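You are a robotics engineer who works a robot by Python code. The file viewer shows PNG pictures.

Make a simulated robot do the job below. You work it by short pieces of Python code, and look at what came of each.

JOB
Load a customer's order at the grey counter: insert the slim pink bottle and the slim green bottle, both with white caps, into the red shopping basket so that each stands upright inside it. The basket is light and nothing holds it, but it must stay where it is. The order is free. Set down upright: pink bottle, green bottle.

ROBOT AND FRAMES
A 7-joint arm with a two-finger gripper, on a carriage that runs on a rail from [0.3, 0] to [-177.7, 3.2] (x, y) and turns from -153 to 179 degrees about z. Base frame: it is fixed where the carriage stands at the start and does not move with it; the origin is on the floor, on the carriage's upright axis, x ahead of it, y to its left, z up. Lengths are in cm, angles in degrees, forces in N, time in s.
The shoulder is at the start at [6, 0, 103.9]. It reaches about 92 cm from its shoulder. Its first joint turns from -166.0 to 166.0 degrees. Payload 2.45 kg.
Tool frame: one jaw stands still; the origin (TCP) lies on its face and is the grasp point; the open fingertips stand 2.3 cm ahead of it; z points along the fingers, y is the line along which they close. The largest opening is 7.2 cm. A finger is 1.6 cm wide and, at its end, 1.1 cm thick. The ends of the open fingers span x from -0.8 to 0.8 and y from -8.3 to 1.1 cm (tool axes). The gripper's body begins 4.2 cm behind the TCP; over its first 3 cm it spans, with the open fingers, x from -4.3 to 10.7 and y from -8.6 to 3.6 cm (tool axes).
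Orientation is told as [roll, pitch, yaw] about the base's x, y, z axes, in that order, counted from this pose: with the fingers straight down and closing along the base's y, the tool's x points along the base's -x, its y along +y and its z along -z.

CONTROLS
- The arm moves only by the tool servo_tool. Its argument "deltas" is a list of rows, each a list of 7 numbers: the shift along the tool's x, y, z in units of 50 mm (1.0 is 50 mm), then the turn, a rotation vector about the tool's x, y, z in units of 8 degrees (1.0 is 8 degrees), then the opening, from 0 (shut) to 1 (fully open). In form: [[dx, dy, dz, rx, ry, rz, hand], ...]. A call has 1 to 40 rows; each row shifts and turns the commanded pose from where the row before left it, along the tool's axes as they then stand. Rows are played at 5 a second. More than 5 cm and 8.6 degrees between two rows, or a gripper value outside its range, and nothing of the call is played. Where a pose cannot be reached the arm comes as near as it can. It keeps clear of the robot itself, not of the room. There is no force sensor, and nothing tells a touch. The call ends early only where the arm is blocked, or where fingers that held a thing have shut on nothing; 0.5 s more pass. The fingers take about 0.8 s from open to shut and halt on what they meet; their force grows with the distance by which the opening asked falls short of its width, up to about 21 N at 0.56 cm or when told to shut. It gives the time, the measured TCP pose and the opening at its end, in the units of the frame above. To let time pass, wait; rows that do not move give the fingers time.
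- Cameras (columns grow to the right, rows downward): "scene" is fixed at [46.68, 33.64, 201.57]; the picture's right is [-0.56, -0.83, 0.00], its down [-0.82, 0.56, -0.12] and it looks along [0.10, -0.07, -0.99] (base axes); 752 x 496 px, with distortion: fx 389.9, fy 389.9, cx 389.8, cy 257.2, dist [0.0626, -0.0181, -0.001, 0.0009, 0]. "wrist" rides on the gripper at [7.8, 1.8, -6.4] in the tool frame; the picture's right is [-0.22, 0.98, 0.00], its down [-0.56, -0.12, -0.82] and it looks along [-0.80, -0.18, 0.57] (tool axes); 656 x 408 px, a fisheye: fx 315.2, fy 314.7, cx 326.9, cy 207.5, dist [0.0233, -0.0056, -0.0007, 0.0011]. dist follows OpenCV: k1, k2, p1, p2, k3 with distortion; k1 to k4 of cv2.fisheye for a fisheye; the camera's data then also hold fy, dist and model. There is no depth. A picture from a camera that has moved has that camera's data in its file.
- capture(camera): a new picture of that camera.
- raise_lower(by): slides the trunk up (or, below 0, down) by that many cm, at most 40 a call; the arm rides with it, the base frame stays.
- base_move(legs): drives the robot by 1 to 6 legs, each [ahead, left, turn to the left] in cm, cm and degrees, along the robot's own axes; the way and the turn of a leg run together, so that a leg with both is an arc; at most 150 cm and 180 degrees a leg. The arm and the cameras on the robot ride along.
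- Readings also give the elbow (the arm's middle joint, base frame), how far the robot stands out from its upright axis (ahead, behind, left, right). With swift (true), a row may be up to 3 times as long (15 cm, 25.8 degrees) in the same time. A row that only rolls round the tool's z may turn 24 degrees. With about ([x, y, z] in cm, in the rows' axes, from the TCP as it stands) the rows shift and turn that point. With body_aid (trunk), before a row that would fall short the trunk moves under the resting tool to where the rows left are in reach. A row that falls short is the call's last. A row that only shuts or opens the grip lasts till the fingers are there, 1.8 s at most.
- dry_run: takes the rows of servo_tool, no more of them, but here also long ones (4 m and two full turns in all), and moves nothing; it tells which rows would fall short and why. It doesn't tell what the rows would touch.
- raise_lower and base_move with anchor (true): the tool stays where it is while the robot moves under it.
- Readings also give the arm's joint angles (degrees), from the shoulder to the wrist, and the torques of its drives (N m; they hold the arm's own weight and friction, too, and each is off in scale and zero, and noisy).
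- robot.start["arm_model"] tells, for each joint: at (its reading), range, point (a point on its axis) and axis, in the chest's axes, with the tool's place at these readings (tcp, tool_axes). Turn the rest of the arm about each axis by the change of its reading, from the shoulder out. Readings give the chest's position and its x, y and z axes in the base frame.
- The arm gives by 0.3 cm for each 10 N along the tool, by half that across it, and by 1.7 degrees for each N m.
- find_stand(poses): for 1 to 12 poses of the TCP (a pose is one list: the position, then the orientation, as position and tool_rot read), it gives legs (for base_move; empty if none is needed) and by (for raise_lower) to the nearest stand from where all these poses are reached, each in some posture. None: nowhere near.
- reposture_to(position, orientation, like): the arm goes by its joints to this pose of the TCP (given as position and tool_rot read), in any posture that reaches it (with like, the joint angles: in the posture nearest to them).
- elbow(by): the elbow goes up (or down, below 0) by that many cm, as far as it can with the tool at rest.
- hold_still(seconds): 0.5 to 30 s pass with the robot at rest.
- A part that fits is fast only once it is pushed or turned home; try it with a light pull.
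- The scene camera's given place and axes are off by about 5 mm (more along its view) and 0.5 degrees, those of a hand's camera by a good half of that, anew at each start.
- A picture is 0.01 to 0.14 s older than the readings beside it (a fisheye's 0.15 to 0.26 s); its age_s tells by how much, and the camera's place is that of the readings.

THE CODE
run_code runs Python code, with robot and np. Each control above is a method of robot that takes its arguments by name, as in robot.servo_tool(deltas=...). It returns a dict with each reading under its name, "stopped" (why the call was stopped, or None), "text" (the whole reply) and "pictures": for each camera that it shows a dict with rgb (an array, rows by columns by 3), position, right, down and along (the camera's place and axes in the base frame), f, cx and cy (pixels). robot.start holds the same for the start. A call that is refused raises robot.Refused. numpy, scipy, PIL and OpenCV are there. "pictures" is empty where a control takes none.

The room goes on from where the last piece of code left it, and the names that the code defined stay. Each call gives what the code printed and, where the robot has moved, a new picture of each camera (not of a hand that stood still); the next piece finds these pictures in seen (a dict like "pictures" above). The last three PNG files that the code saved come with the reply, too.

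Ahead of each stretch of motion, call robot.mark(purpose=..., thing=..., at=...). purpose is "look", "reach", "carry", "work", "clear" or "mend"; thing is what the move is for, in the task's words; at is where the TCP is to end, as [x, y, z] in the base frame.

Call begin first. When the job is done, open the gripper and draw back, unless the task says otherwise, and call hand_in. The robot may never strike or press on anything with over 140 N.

Request:
begin()

```text
The code runs in /workdir/runs/start0.
time: 0.0
position: [35.77, 31.15, 121.01]
tool_rot: [0.0, 0.0, 0.0]
width: 7.23
joint angles: [-36.9, 10.1, 11.3, 94.0, -28.9, 90.7, 21.7]
joint torques: [-0.4, -21.51, 0.03, -9.29, -0.2, 0.22, 0.1]
elbow: [13.95, 7.28, 143.23]
trunk travel left (down, up): [-52.2, 6.8]
robot x, y, heading: [0.14, -0.25, 0.1]
stands out: [41.5, 198.9, 37.4, 21.8]
chest position: [0.03, 0.08, 103.91]
chest axes: [[1.0, 0.0, 0.0], [0.0, 1.0, 0.0], [0.0, 0.0, 1.0]]
at 0 s; pictures: scene, wrist
```

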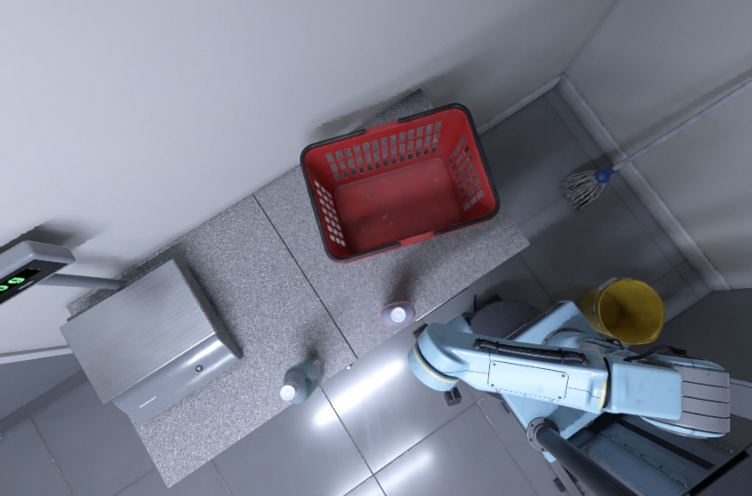

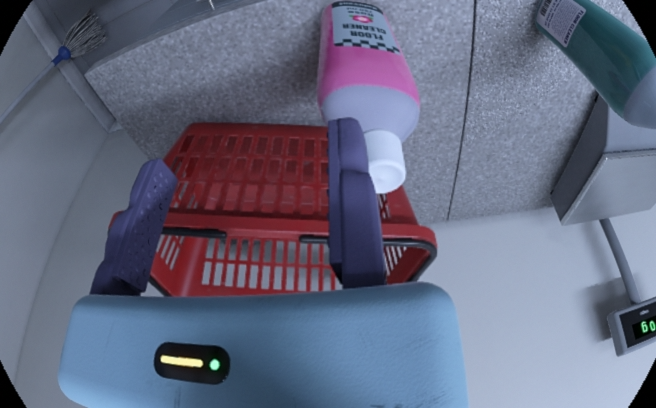

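```python
import numpy as np, cv2
from PIL import Image
S=robot.start
print(S.keys())
for k,v in S.items():
    if k not in('pictures',): print(k,v)
for c,p in S['pictures'].items():
    print(c,{k:v for k,v in p.items() if k!='rgb'})
sc=S['pictures']['scene']; wr=S['pictures']['wrist']
Image.fromarray(sc['rgb']).crop((250,70,550,430)).resize((1200,1440),Image.BICUBIC).save('a.png')
Image.fromarray(wr['rgb']).resize((1640,1020),Image.BICUBIC).save('b.png')
```

```text
dict_keys(['stopped', 'text', 'time', 'position', 'tool_rot', 'width', 'joint angles', 'joint torques', 'elbow', 'trunk travel left (down, up)', 'robot x, y, heading', 'stands out', 'chest position', 'chest axes', 'pictures', 'arm_model'])
stopped None
text time: 0.0
position: [35.77, 31.15, 121.01]
tool_rot: [0.0, 0.0, 0.0]
width: 7.23
joint angles: [-36.9, 10.1, 11.3, 94.0, -28.9, 90.7, 21.7]
joint torques: [-0.4, -21.51, 0.03, -9.29, -0.2, 0.22, 0.1]
elbow: [13.95, 7.28, 143.23]
trunk travel left (down, up): [-52.2, 6.8]
robot x, y, heading: [0.14, -0.25, 0.1]
stands out: [41.5, 198.9, 37.4, 21.8]
chest position: [0.03, 0.08, 103.91]
chest axes: [[1.0, 0.0, 0.0], [0.0, 1.0, 0.0], [0.0, 0.0, 1.0]]
time 0.0
position [35.77, 31.15, 121.01]
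tool_rot [0.0, 0.0, 0.0]
width 7.23
joint angles [-36.9, 10.1, 11.3, 94.0, -28.9, 90.7, 21.7]
joint torques [-0.4, -21.51, 0.03, -9.29, -0.2, 0.22, 0.1]
elbow [13.95, 7.28, 143.23]
trunk travel left (down, up) [-52.2, 6.8]
robot x, y, heading [0.14, -0.25, 0.1]
stands out [41.5, 198.9, 37.4, 21.8]
chest position [0.03, 0.08, 103.91]
chest axes [[1.0, 0.0, 0.0], [0.0, 1.0, 0.0], [0.0, 0.0, 1.0]]
arm_model {'at': [-36.88, 10.08, 11.33, 94.05, -28.89, 90.73, 21.67], 'range': [[-164.0, 164.0], [-84.0, 118.0], [-147.0, 147.0], [2.0, 147.0], [-164.0, 164.0], [-164.0, 164.0], [-172.0, 172.0]], 'point': [[6.0, 0.0, -16.84], [6.0, 0.0, 0.0], [7.7, 1.28, 11.99], [14.19, 7.08, 39.3], [21.57, 15.23, 40.52], [35.73, 31.26, 35.22], [35.73, 31.26, 28.22]], 'axis': [[0.0, 0.0, -1.0], [-0.6001, 0.7999, 0.0], [0.14, 0.105, 0.9846], [-0.7432, 0.6682, 0.0344], [0.6428, 0.7273, -0.2407], [-0.3197, 0.8048, -0.5002], [0.0, 0.0, -1.0]], 'slides': [False, False, False, False, False, False, False], 'tcp': [35.73, 31.26, 17.06], 'tool_axes': [[-1.0, 0.0002, 0.0], [0.0002, 1.0, 0.0], [0.0, 0.0, -1.0]]}
scene {'position': array([ 46.68,  33.64, 201.57]), 'right': array([-0.5627, -0.8267,  0.    ]), 'down': array([-0.8209,  0.5588, -0.1174]), 'along': array([ 0.0971, -0.0661, -0.9931]), 'f': 389.9, 'cx': 389.8, 'cy': 257.2, 'fy': 389.9, 'dist': array([ 0.0626, -0.0181, -0.001 ,  0.0009,  0.    ]), 'model': 'radial', 'age_s': 0.083}
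wrist {'position': array([ 27.88,  33.  , 127.4 ]), 'right': array([2.179e-01, 9.760e-01, 9.000e-04]), 'down': array([ 0.5596, -0.1256,  0.8192]), 'along': array([ 0.7996, -0.178 , -0.5734]), 'f': 315.2, 'cx': 326.9, 'cy': 207.5, 'fy': 314.7, 'dist': array([ 0.0233, -0.0056, -0.0007,  0.0011]), 'model': 'fisheye', 'age_s': 0.175}
at 0 s; pictures: a.png, b.png
```

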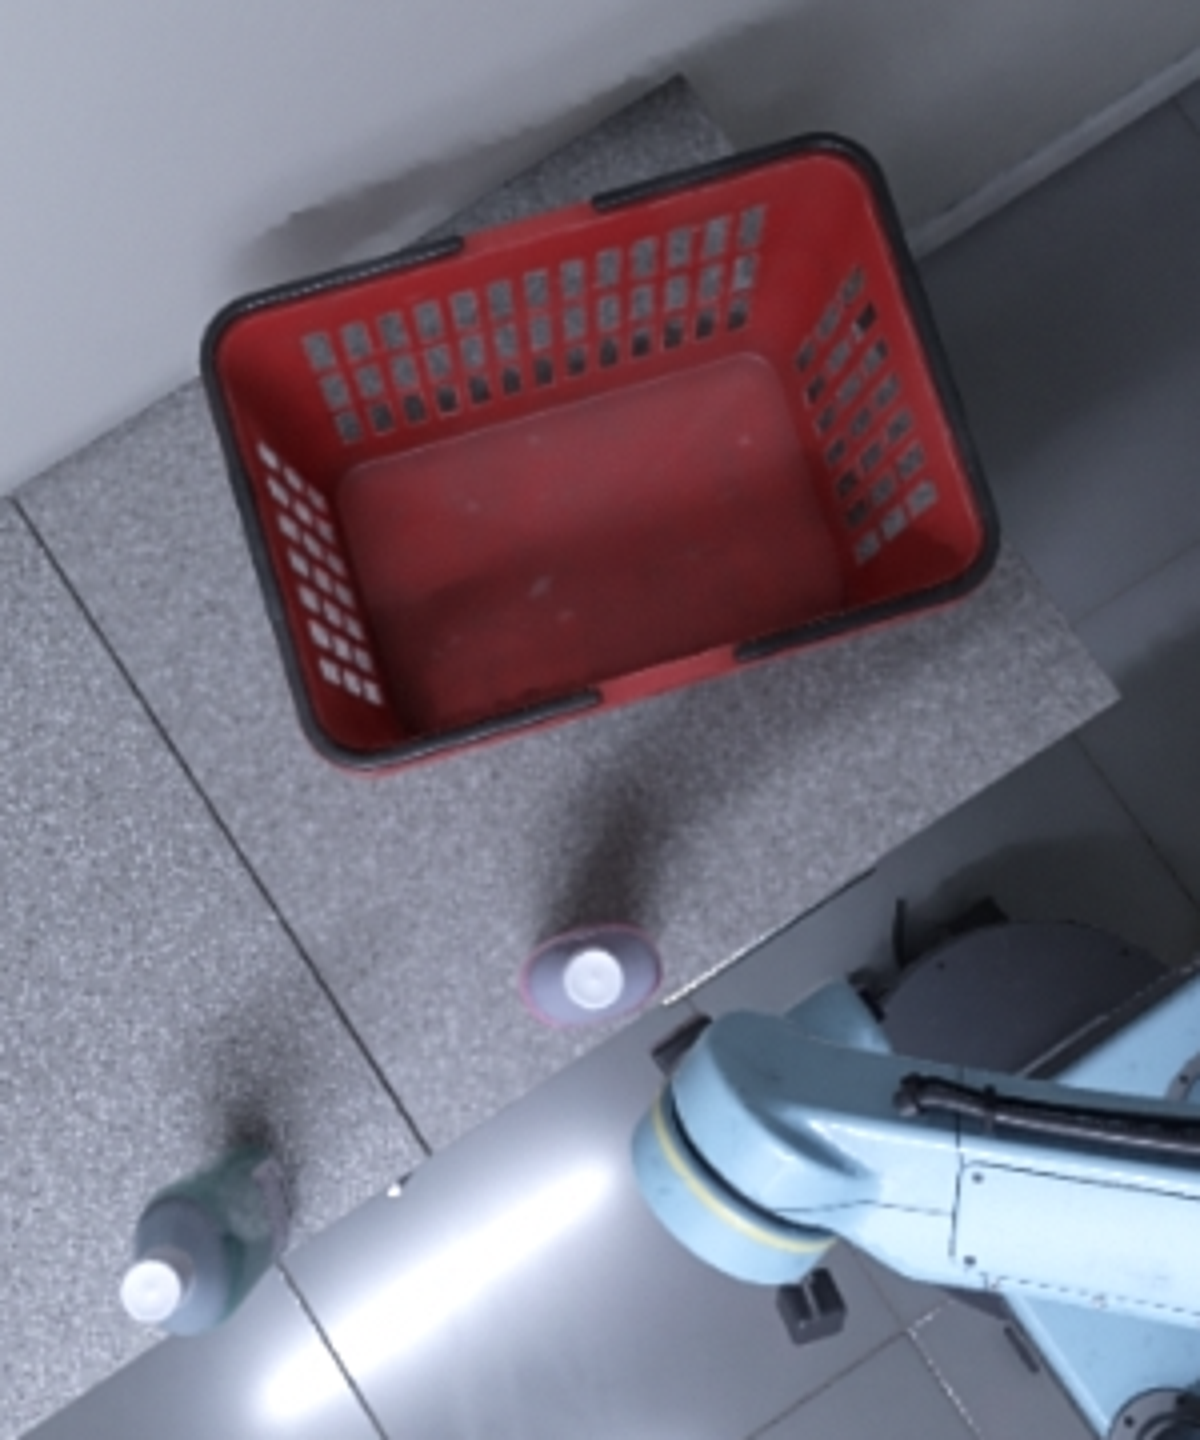

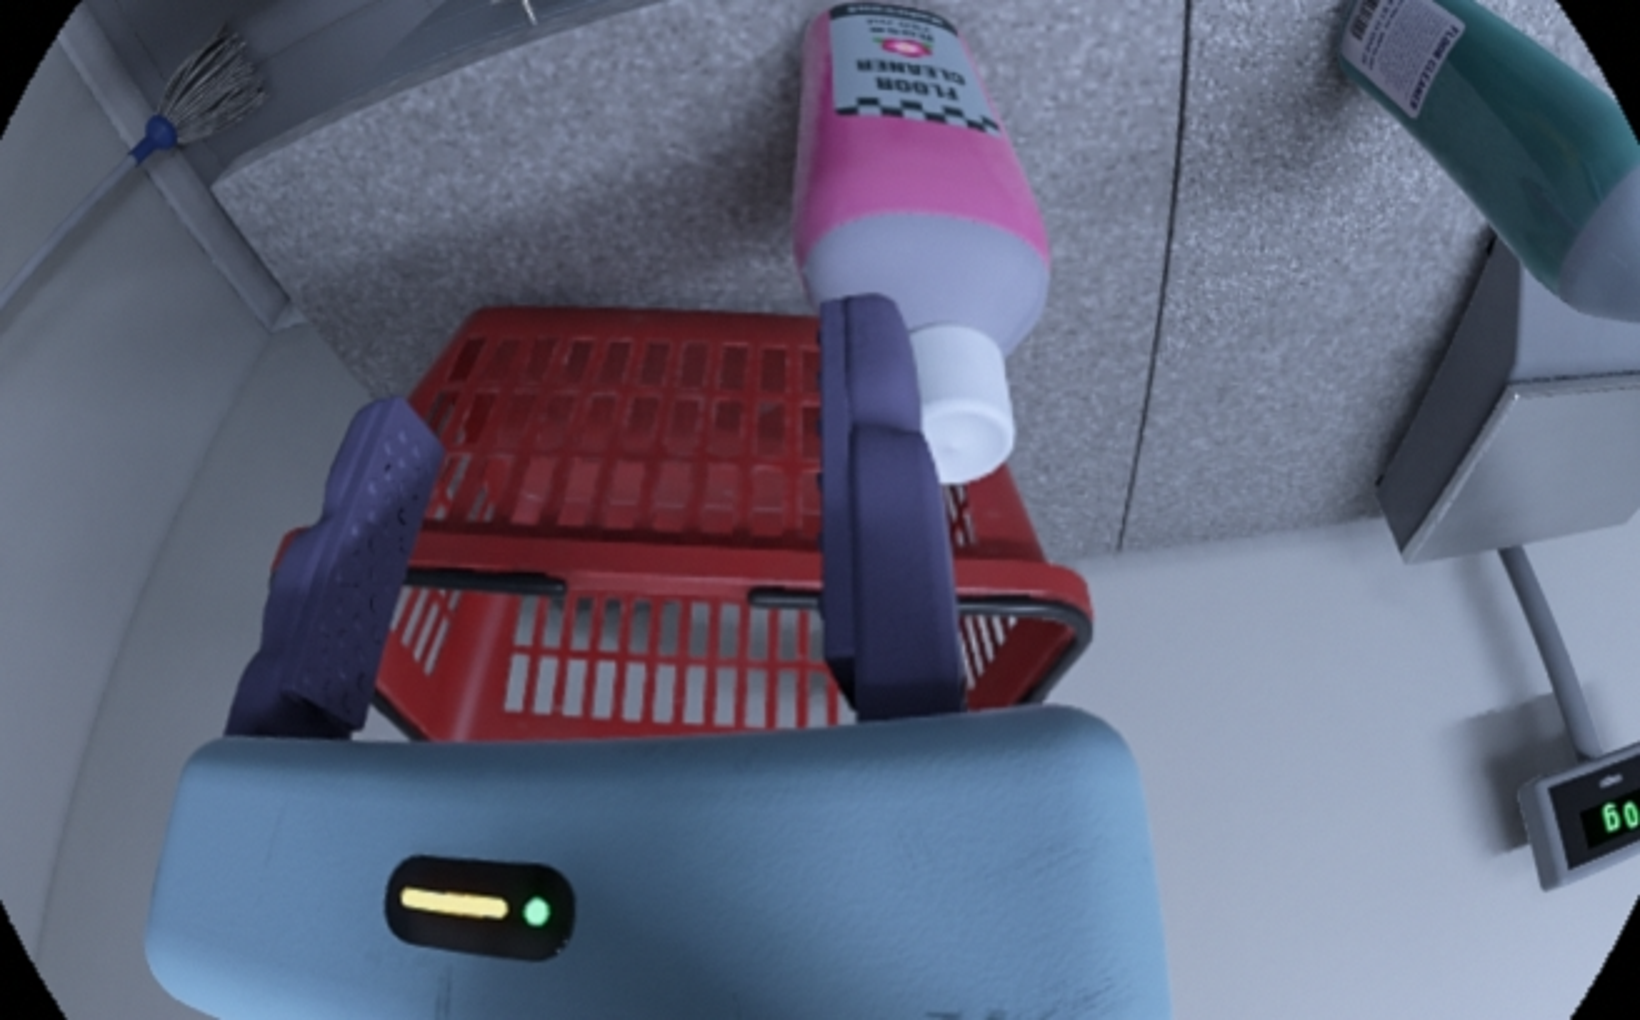

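```python
def Kof(p): return np.array([[p['f'],0,p['cx']],[0,p['fy'],p['cy']],[0,0,1.]])
def Rof(p): return np.array([p['right'],p['down'],p['along']],float)
def ray(p,u,v):
    pt=np.array([[[u,v]]],float)
    if p['model']=='fisheye':
        x=(u-p['cx'])/p['f']; y=(v-p['cy'])/p['fy']; td=np.hypot(x,y); t=td; k=p['dist']
        for _ in range(30):
            t=td/(1+k[0]*t**2+k[1]*t**4+k[2]*t**6+k[3]*t**8)
        d=np.array([np.sin(t)*x/td,np.sin(t)*y/td,np.cos(t)])
    else:
        n=cv2.undistortPoints(pt,Kof(p),np.array(p['dist'],float))[0,0]; d=np.array([n[0],n[1],1.])
    d=Rof(p).T@d
    return np.array(p['position'],float),d/np.linalg.norm(d)
def proj(p,X):
    X=np.atleast_2d(np.array(X,float)); c=(X-p['position'])@Rof(p).T
    if p['model']=='fisheye':
        r=np.hypot(c[:,0],c[:,1]); t=np.arctan2(r,c[:,2]); k=p['dist']
        td=t*(1+k[0]*t**2+k[1]*t**4+k[2]*t**6+k[3]*t**8)
        return np.c_[p['cx']+p['f']*td*c[:,0]/r,p['cy']+p['fy']*td*c[:,1]/r]
    return cv2.projectPoints(c,np.zeros(3),np.zeros(3),Kof(p),np.array(p['dist'],float))[0][:,0]
def tri(*rs):
    A=np.zeros((3,3));b=np.zeros(3)
    for o,d in rs:
        M=np.eye(3)-np.outer(d,d);A+=M;b+=M@o
    X=np.linalg.solve(A,b)
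    return X.round(2),[round(float(np.linalg.norm(np.cross(X-o,d))),2) for o,d in rs]
def atz(r,z):
    o,d=r; return (o+d*(z-o[2])/d[2]).round(2)
A=lambda x,y: ray(sc,250+(x+.5)/4-.5,70+(y+.5)/4-.5)
B=lambda x,y: ray(wr,(x+.5)/2.5-.5,(y+.5)/2.5-.5)
print('pink cap',tri(A(593,978),B(962,440)))
print('counter corner',tri(A(1120,697),B(213,187)))
print('seam back',tri(A(12,497),B(1121,550)))
print('handle end near right',tri(A(737,655),B(563,586)))
print('handle end near left',tri(A(600,695),B(752,597)))
def crop(p,box,s,name):
    im=Image.fromarray(p['rgb']).crop(box); im.resize((int(im.width*s),int(im.height*s)),Image.BICUBIC).save(name)
crop(sc,(370,285,430,345),16,'a.png'); crop(sc,(270,345,335,410),16,'b.png'); crop(wr,(300,0,440,210),6,'c.png')
```

```text
pink cap (array([ 43.71,  33.41, 114.1 ]), [0.09, 0.09])
counter corner (array([ 37.99, -10.24,  86.97]), [0.03, 0.03])
seam back (array([97.02, 49.15, 86.4 ]), [0.15, 0.15])
handle end near right (array([ 54.34,  15.58, 110.3 ]), [0.17, 0.17])
handle end near left (array([ 56.99,  23.66, 110.28]), [0.13, 0.13])
at 0 s; pictures: a.png, b.png, c.png
```

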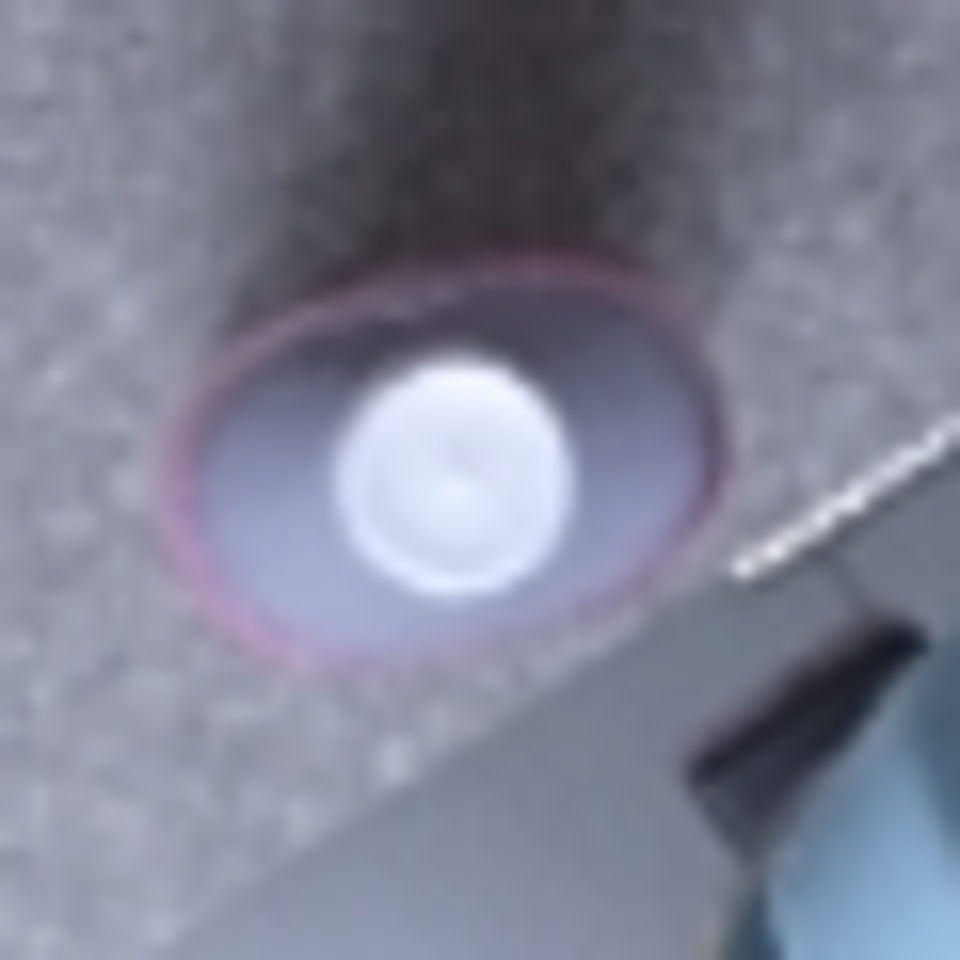

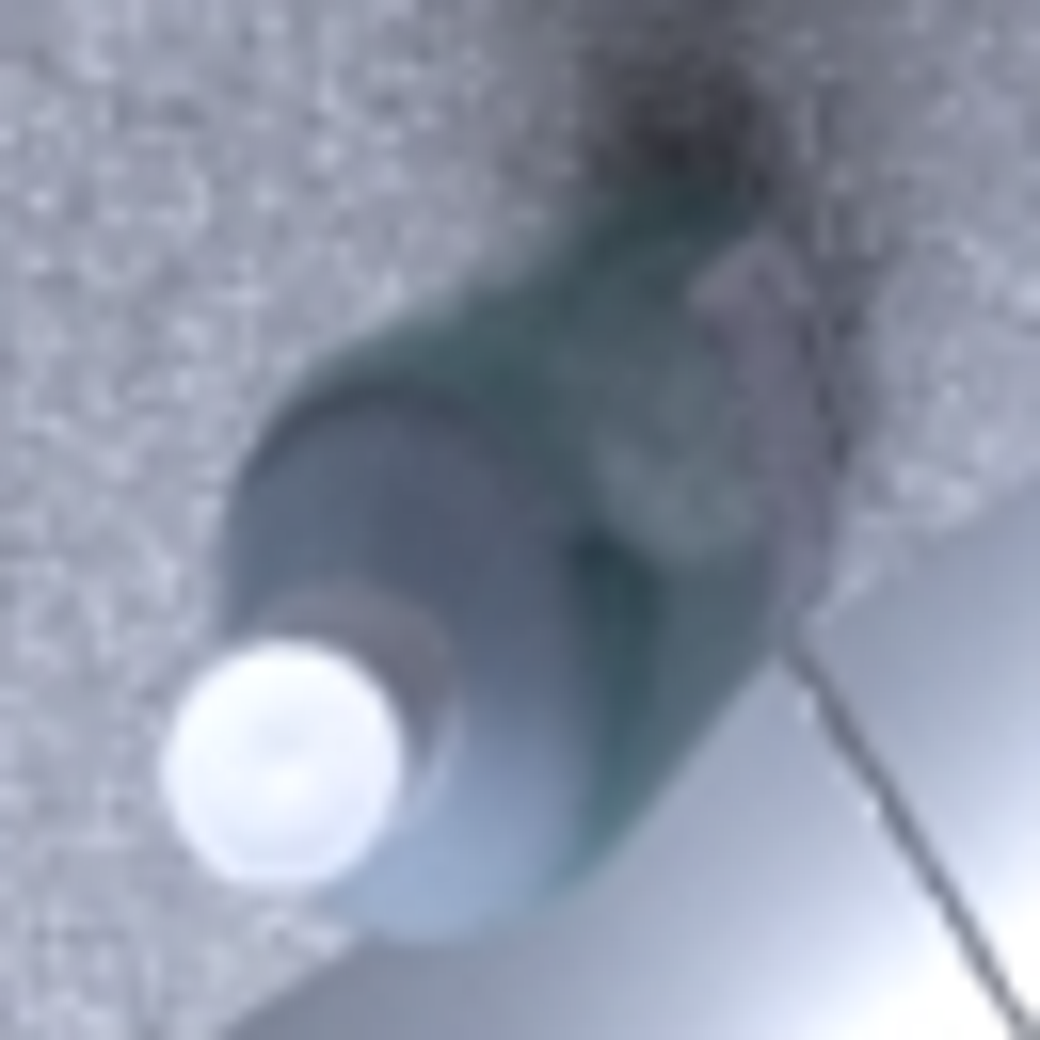

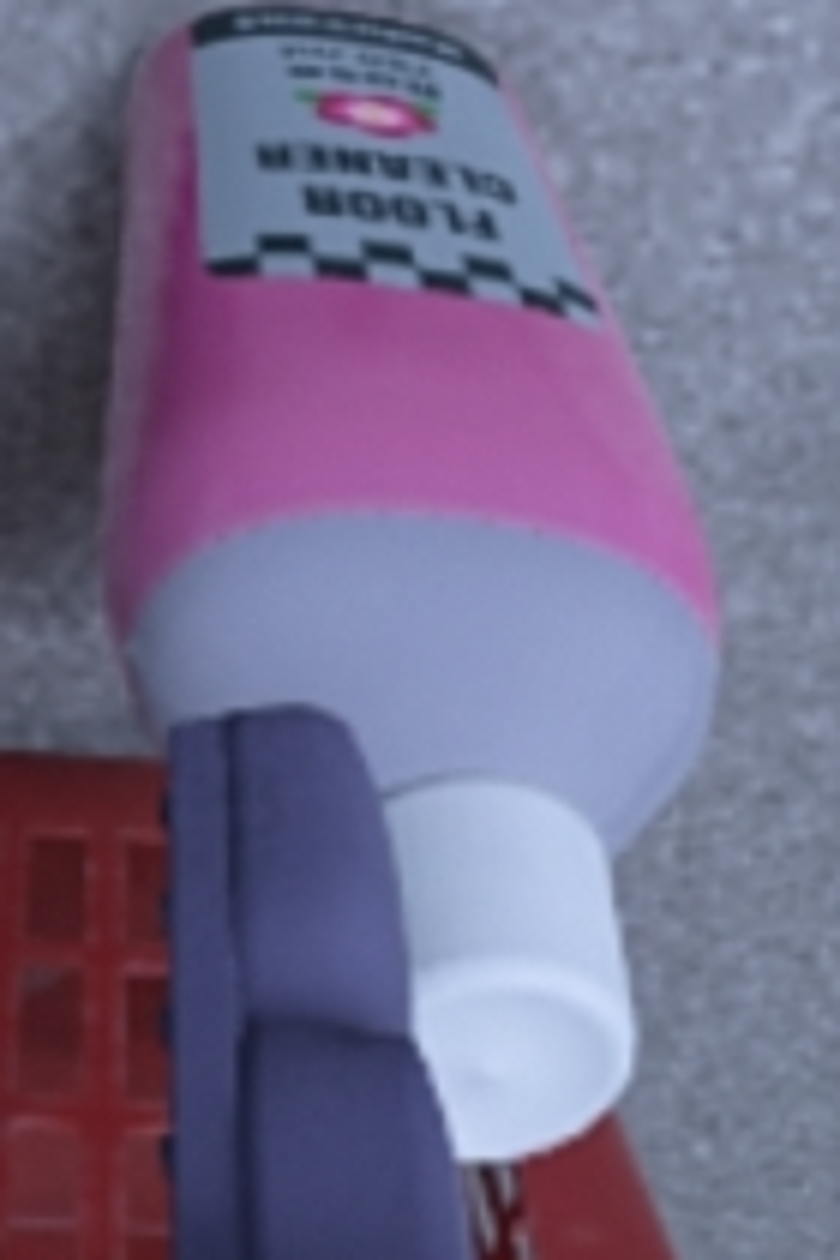

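```python
from scipy.spatial.transform import Rotation as Rot, Slerp
R0=np.diag([-1.,1,-1])
def Rm(rpy): return Rot.from_euler('xyz',rpy,degrees=True).as_matrix()@R0
def rpy_of(R): return Rot.from_matrix(R@R0.T).as_euler('xyz',degrees=True)
print('rim outer')
for q in [(200,350),(240,297),(460,237),(595,197),(820,132),(878,170),(998,530),(965,597),(740,676),(605,710),(370,778),(310,740)]:
    print(q,atz(A(*q),110.3))
print('floor')
for q in [(338,490),(360,465),(550,405),(745,352),(775,372),(840,590),(405,720)]:
    print(q,atz(A(*q),87.1))
P=lambda x,y: ray(sc,370+(x+.5)/16-.5,285+(y+.5)/16-.5)
G=lambda x,y: ray(sc,270+(x+.5)/16-.5,345+(y+.5)/16-.5)
W=lambda x,y: ray(wr,300+(x+.5)/6-.5,(y+.5)/6-.5)
print('pink',atz(P(455,475),114.1),np.linalg.norm(atz(P(335,475),114.1)-atz(P(575,475),114.1)))
for z in (112,113,114.1,115): print('green',atz(G(282,765),z),np.linalg.norm(atz(G(162,765),z)-atz(G(402,765),z)))
print('green base',atz(G(700,400),86.7))
def circ(c,r,z,n=60,r2=None,ang=0):
    t=np.linspace(0,2*np.pi,n); r2=r if r2 is None else r2; a=np.radians(ang)
    x=r*np.cos(t);y=r2*np.sin(t)
    return np.c_[c[0]+x*np.cos(a)-y*np.sin(a),c[1]+x*np.sin(a)+y*np.cos(a),np.full(n,z)]
def overlay(p,curves,box,s,name):
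    im=Image.fromarray(p['rgb']).crop(box); im=np.array(im.resize((int(im.width*s),int(im.height*s)),Image.BICUBIC))
    for cv,col in curves:
        uv=(proj(p,cv)-box[:2]+.5)*s-.5
        cv2.polylines(im,[np.round(uv*16).astype(np.int32)],False,col,1,cv2.LINE_AA,4)
    Image.fromarray(im).save(name)
def fingers(pos,rpy,w):
    R=Rm(rpy);out=[]
    for y in (0,-w):
        pts=np.array([[.8,y,-4.2],[.8,y,2.3],[-.8,y,2.3],[-.8,y,-4.2]]);out.append((pts@R.T+pos,(0,255,0)))
        pts=np.array([[.8,y,0],[-.8,y,0]]);out.append((pts@R.T+pos,(0,255,0)))
    return out
pc=np.array([43.71,33.41])
gc=atz(G(282,765),114.1)[:2]
cur=[(circ(pc,1.68,114.1),(255,255,0)),(circ(pc,1.68,111.4),(255,255,0)),(circ(pc,4.1,86.7,r2=2.7,ang=71),(255,255,0)),(circ(pc,4.1,106.5,r2=2.7,ang=71),(255,255,0)),(circ(gc,4.1,86.7,r2=2.7,ang=-25),(255,255,0)),(circ(gc,4.1,106.5,r2=2.7,ang=-25),(255,255,0))]
overlay(wr,cur+fingers(np.array(S['position']),S['tool_rot'],7.23),np.array([0,0,656,408]),2.5,'a.png')
overlay(sc,cur+[(circ(gc,1.68,111.4),(255,255,0))],np.array([260,280,480,420]),7,'b.png')
print(proj(sc,wr['position']))
```

```text
rim outer
(200, 350) [ 87.94  31.89 110.3 ]
(240, 297) [ 89.37  28.08 110.3 ]
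(460, 237) [ 85.05  14.95 110.3 ]
(595, 197) [ 82.51   6.73 110.3 ]
(820, 132) [ 78.12  -6.9  110.3 ]
(878, 170) [ 74.14  -8.41 110.3 ]
(998, 530) [ 51.87  -1.37 110.3 ]
(965, 597) [ 49.68   2.6  110.3 ]
(740, 676) [ 53.29  16.3  110.3 ]
(605, 710) [ 56.11  24.05 110.3 ]
(370, 778) [ 60.55  37.75 110.3 ]
(310, 740) [ 64.42  39.43 110.3 ]
floor
(338, 490) [83.57 28.78 87.1 ]
(360, 465) [84.25 26.35 87.1 ]
(550, 405) [80.06 11.9  87.1 ]
(745, 352) [75.13 -2.61 87.1 ]
(775, 372) [72.57 -3.59 87.1 ]
(840, 590) [56.1   2.03 87.1 ]
(405, 720) [66.23 34.28 87.1 ]
pink [ 43.68  33.49 114.1 ] 3.3255676207228126
green [ 43.38  63.23 112.  ] 3.2843416387458793
green [ 43.42  62.9  113.  ] 3.2426069758760443
green [ 43.46  62.54 114.1 ] 3.2065557846387147
green [ 43.49  62.24 115.  ] 3.1761926893688264
green base [43.52 62.2  86.7 ]
[[450.56403029 387.14874074]]
at 0 s; pictures: a.png, b.png
```

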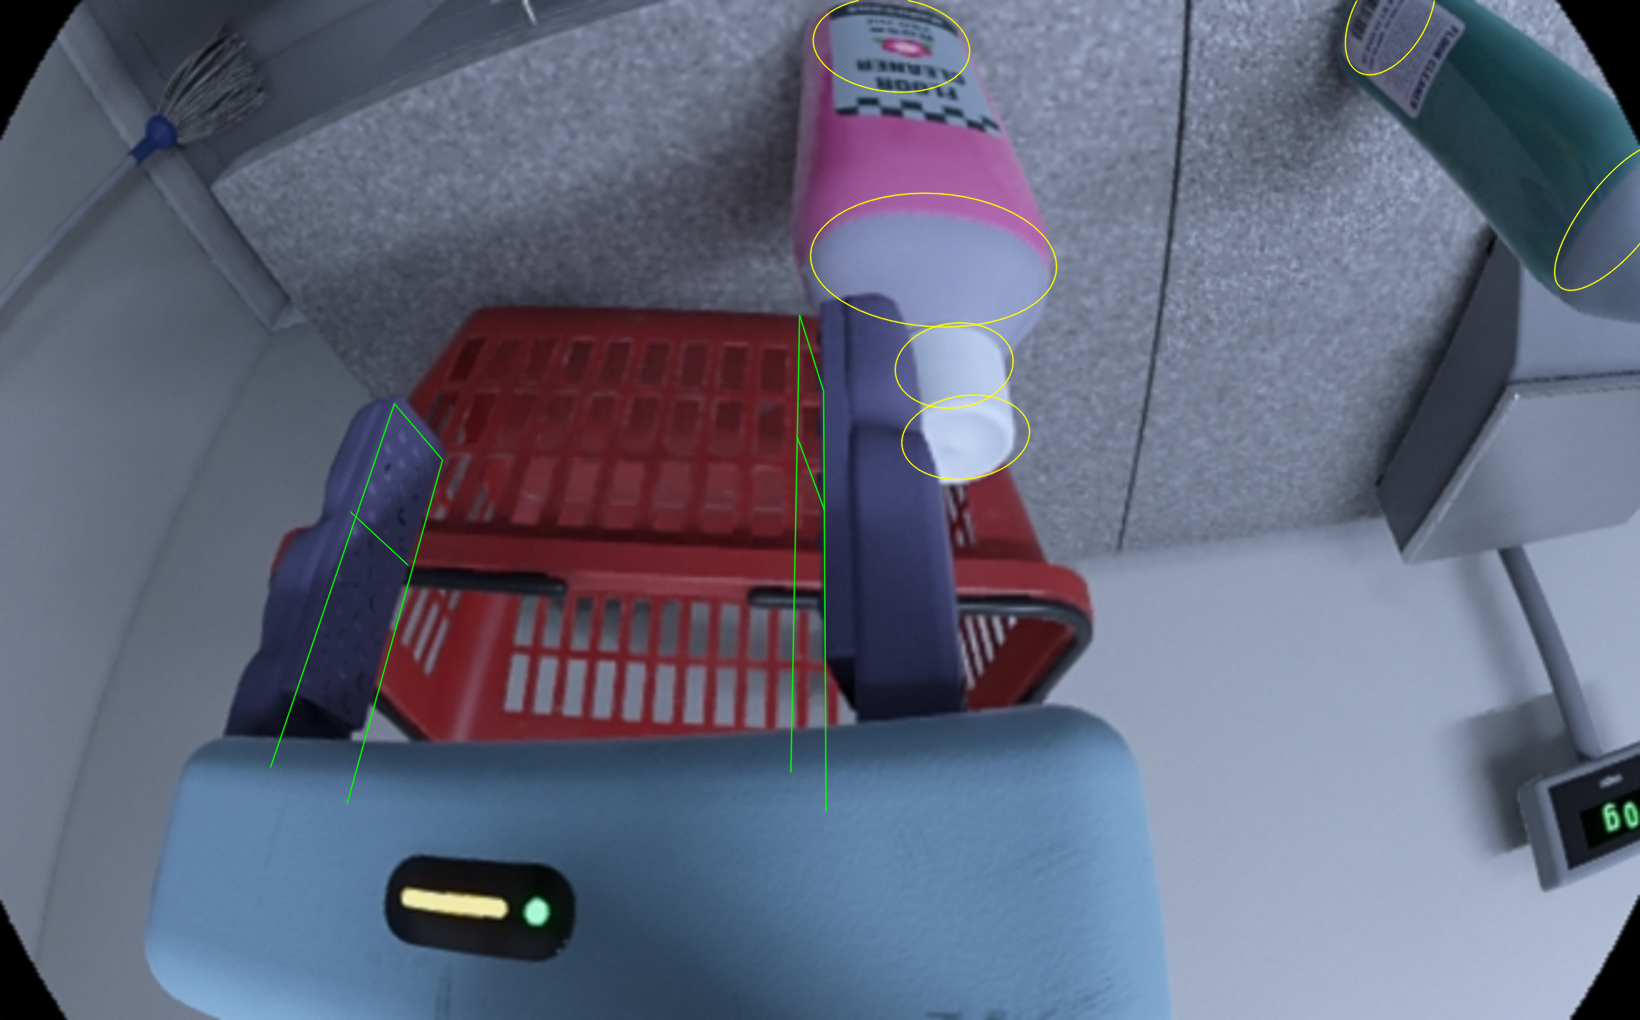

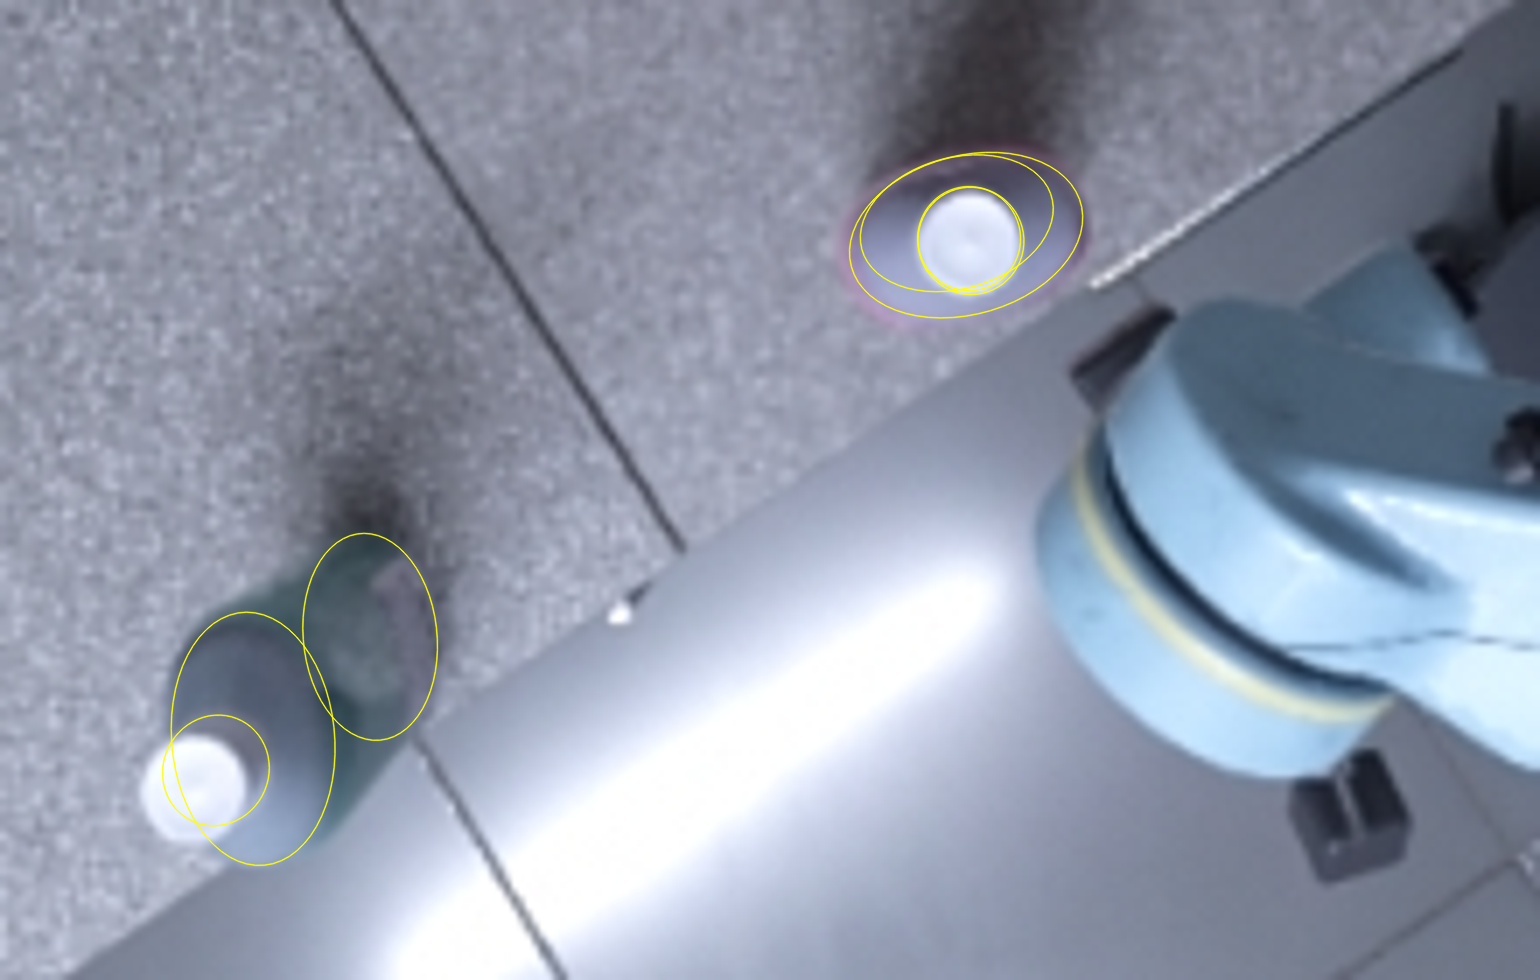

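```python
def rows_from(poses,p0,Rs):
    rows=[];p=np.array(p0,float);R=Rs
    for q,Q,h in poses:
        d=R.T@(np.array(q)-p)/5; r=Rot.from_matrix(R.T@Q).as_rotvec(degrees=True)/8
        rows.append([float(x) for x in (*d,*r,h)]);p=np.array(q,float);R=Q
    return rows
def tcp_for(c,ztop,rpy,gap=0.0,rad=1.55,down=1.3,s=1.1):
    R=Rm(rpy); return np.array([c[0],c[1],ztop-down])+R[:,1]*(rad+gap)-R[:,2]*s
bc=np.array([69.4,15.45]); bl=np.array([.305,.952]); bn=np.array([.952,-.305])
for trunk in (0,6.5):
  for tilt in (25,30):
    o=[0,-tilt,10];R=Rm(o);dz=np.array([0,0,trunk])
    g=tcp_for(pc,114.1,o)
    pp=bc-7*bl
    poses=[(g-6*R[:,2],R,1),(g,R,1),(g+[0,0,27]-dz,R,1),(tcp_for(pp-5*bn,141.1,o)-dz,R,1),(tcp_for(pp,128,o)-dz,R,1),(tcp_for(pp,114.5,o)-dz,R,1)]
    og=[0,-tilt,55];Rg=Rm(og);gp=bc+6.5*bl
    poses+=[(tcp_for(gc,122,og)-dz,Rg,1),(tcp_for(gc,114.1,og)-dz,Rg,1),(tcp_for(gc,122,og)-dz,Rg,1),(tcp_for([48,40],141.1,[0,-tilt,35])-dz,Rm([0,-tilt,35]),1),(tcp_for(gp-6*bn,141.1,o)-dz,R,1),(tcp_for(gp,128,o)-dz,R,1),(tcp_for(gp,114.5,o)-dz,R,1)]
    r=robot.dry_run(deltas=rows_from(poses,S['position'],Rm(S['tool_rot'])))
    print(trunk,tilt,r['text'])
```

```text
0 25 would fall short: row 11, 12 (row 11: the arm is stretched; short by 18.2 cm and 19.0 degrees; another posture of the arm reaches the last pose; with body_aid the robot looks for a place from which the rows are in reach)
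0 30 would fall short: row 11, 12 (row 11: the arm is stretched; short by 9.5 cm and 10.0 degrees; another posture of the arm reaches the last pose; with body_aid the robot looks for a place from which the rows are in reach)
6.5 25 every row is in reach
6.5 30 every row is in reach
at 0 s; pictures: scene, wrist
```

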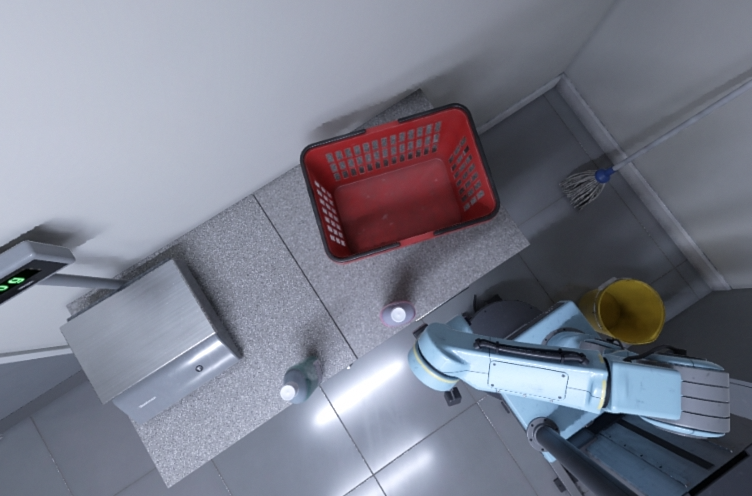

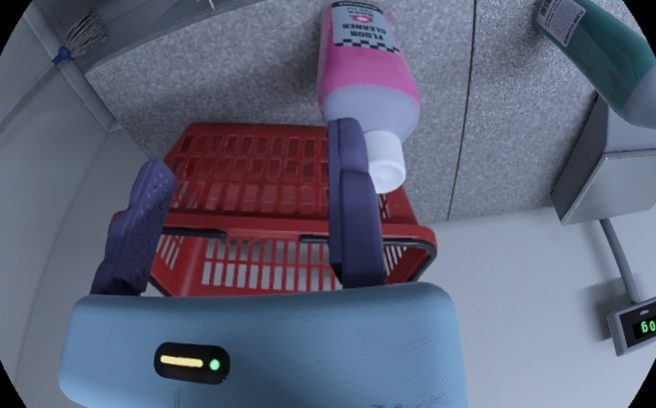

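```python
from scipy.interpolate import CubicSpline, PchipInterpolator
cur={'p':np.array(S['position']),'R':Rm(S['tool_rot'])}
def show(r):
    for k in ('stopped','time','position','tool_rot','width','joint angles','joint torques','elbow','trunk travel left (down, up)'): print(k,r.get(k))
    cur['p']=np.array(r['position']);cur['R']=Rm(r['tool_rot']);cur['r']=r
def ease(n):
    t=np.arange(1,n+1)/n; return t*t*(3-2*t)
def line(p,R,n,h,h0=None):
    sl=Slerp([0,1],Rot.from_matrix([cur['R'],R])); h0=h if h0 is None else h0
    return [(cur['p']+(np.array(p)-cur['p'])*s,sl(min(s,1)).as_matrix(),h0+(h-h0)*s) for s in ease(n)]
def play(poses):
    r=robot.servo_tool(deltas=rows_from(poses,cur['p'],cur['R'])); print('aim',np.round(poses[-1][0],2),rpy_of(poses[-1][1]).round(1)); show(r); return r
op=[0,-27,10];Rp=Rm(op)
g=tcp_for(pc,114.1,op,gap=0.5)
pre=g-5.5*Rp[:,2]
robot.mark(purpose='reach',thing='pink bottle',at=[float(x) for x in g.round(1)])
r=play(line(pre,Rp,7,1))
```

```text
aim [ 40.4   34.91 118.68] [  0. -27.  10.]
stopped None
time 1.8
position [40.49, 35.06, 118.5]
tool_rot [0.1, -26.9, 9.9]
width 7.23
joint angles [-42.5, 10.6, 11.0, 101.1, -42.1, 59.5, 40.6]
joint torques [-0.27, -23.0, -0.02, -9.33, -0.48, -0.23, 0.02]
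elbow [13.82, 8.15, 143.15]
trunk travel left (down, up) [-52.2, 6.8]
at 2 s; pictures: scene, wrist
```

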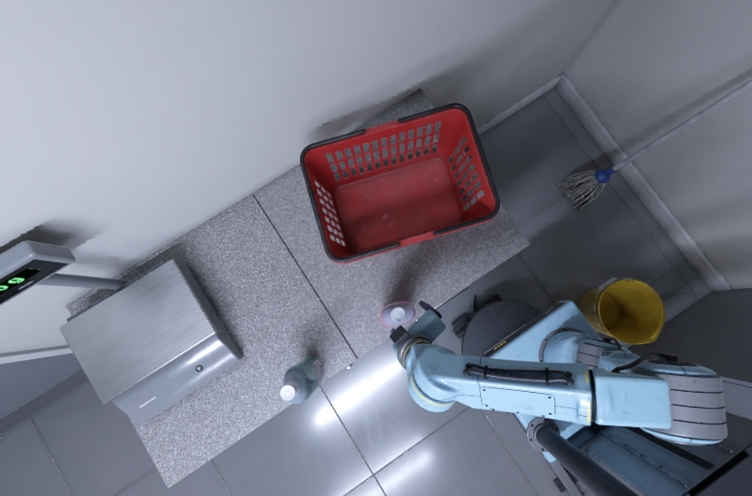

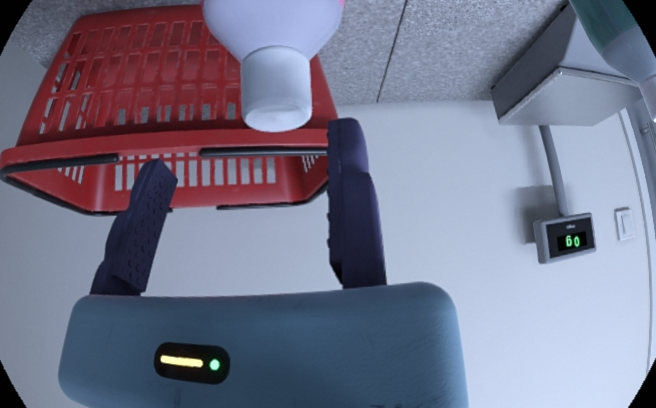

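```python
w1=seen['wrist'];s1=seen['scene'];r1=r
print({k:v for k,v in w1.items() if k!='rgb'})
Y=(255,255,0)
overlay(w1,[(circ(pc,1.55,114.1),Y),(circ(pc,1.55,111.4),Y)]+fingers(cur['p'],r['tool_rot'],7.23),np.array([210,20,400,200]),7,'a.png')
crop(w1,(220,30,340,150),10,'b.png')
crop(w1,(70,100,410,310),5,'c.png')
```

```text
{'position': array([ 30.36,  35.04, 120.72]), 'right': array([0.0221, 0.9948, 0.0998]), 'down': array([ 0.1474, -0.1019,  0.9838]), 'along': array([ 0.9888, -0.007 , -0.1489]), 'f': 315.2, 'cx': 326.9, 'cy': 207.5, 'fy': 314.7, 'dist': array([ 0.0233, -0.0056, -0.0007,  0.0011]), 'model': 'fisheye', 'age_s': 0.183}
at 2 s; pictures: a.png, b.png, c.png
```

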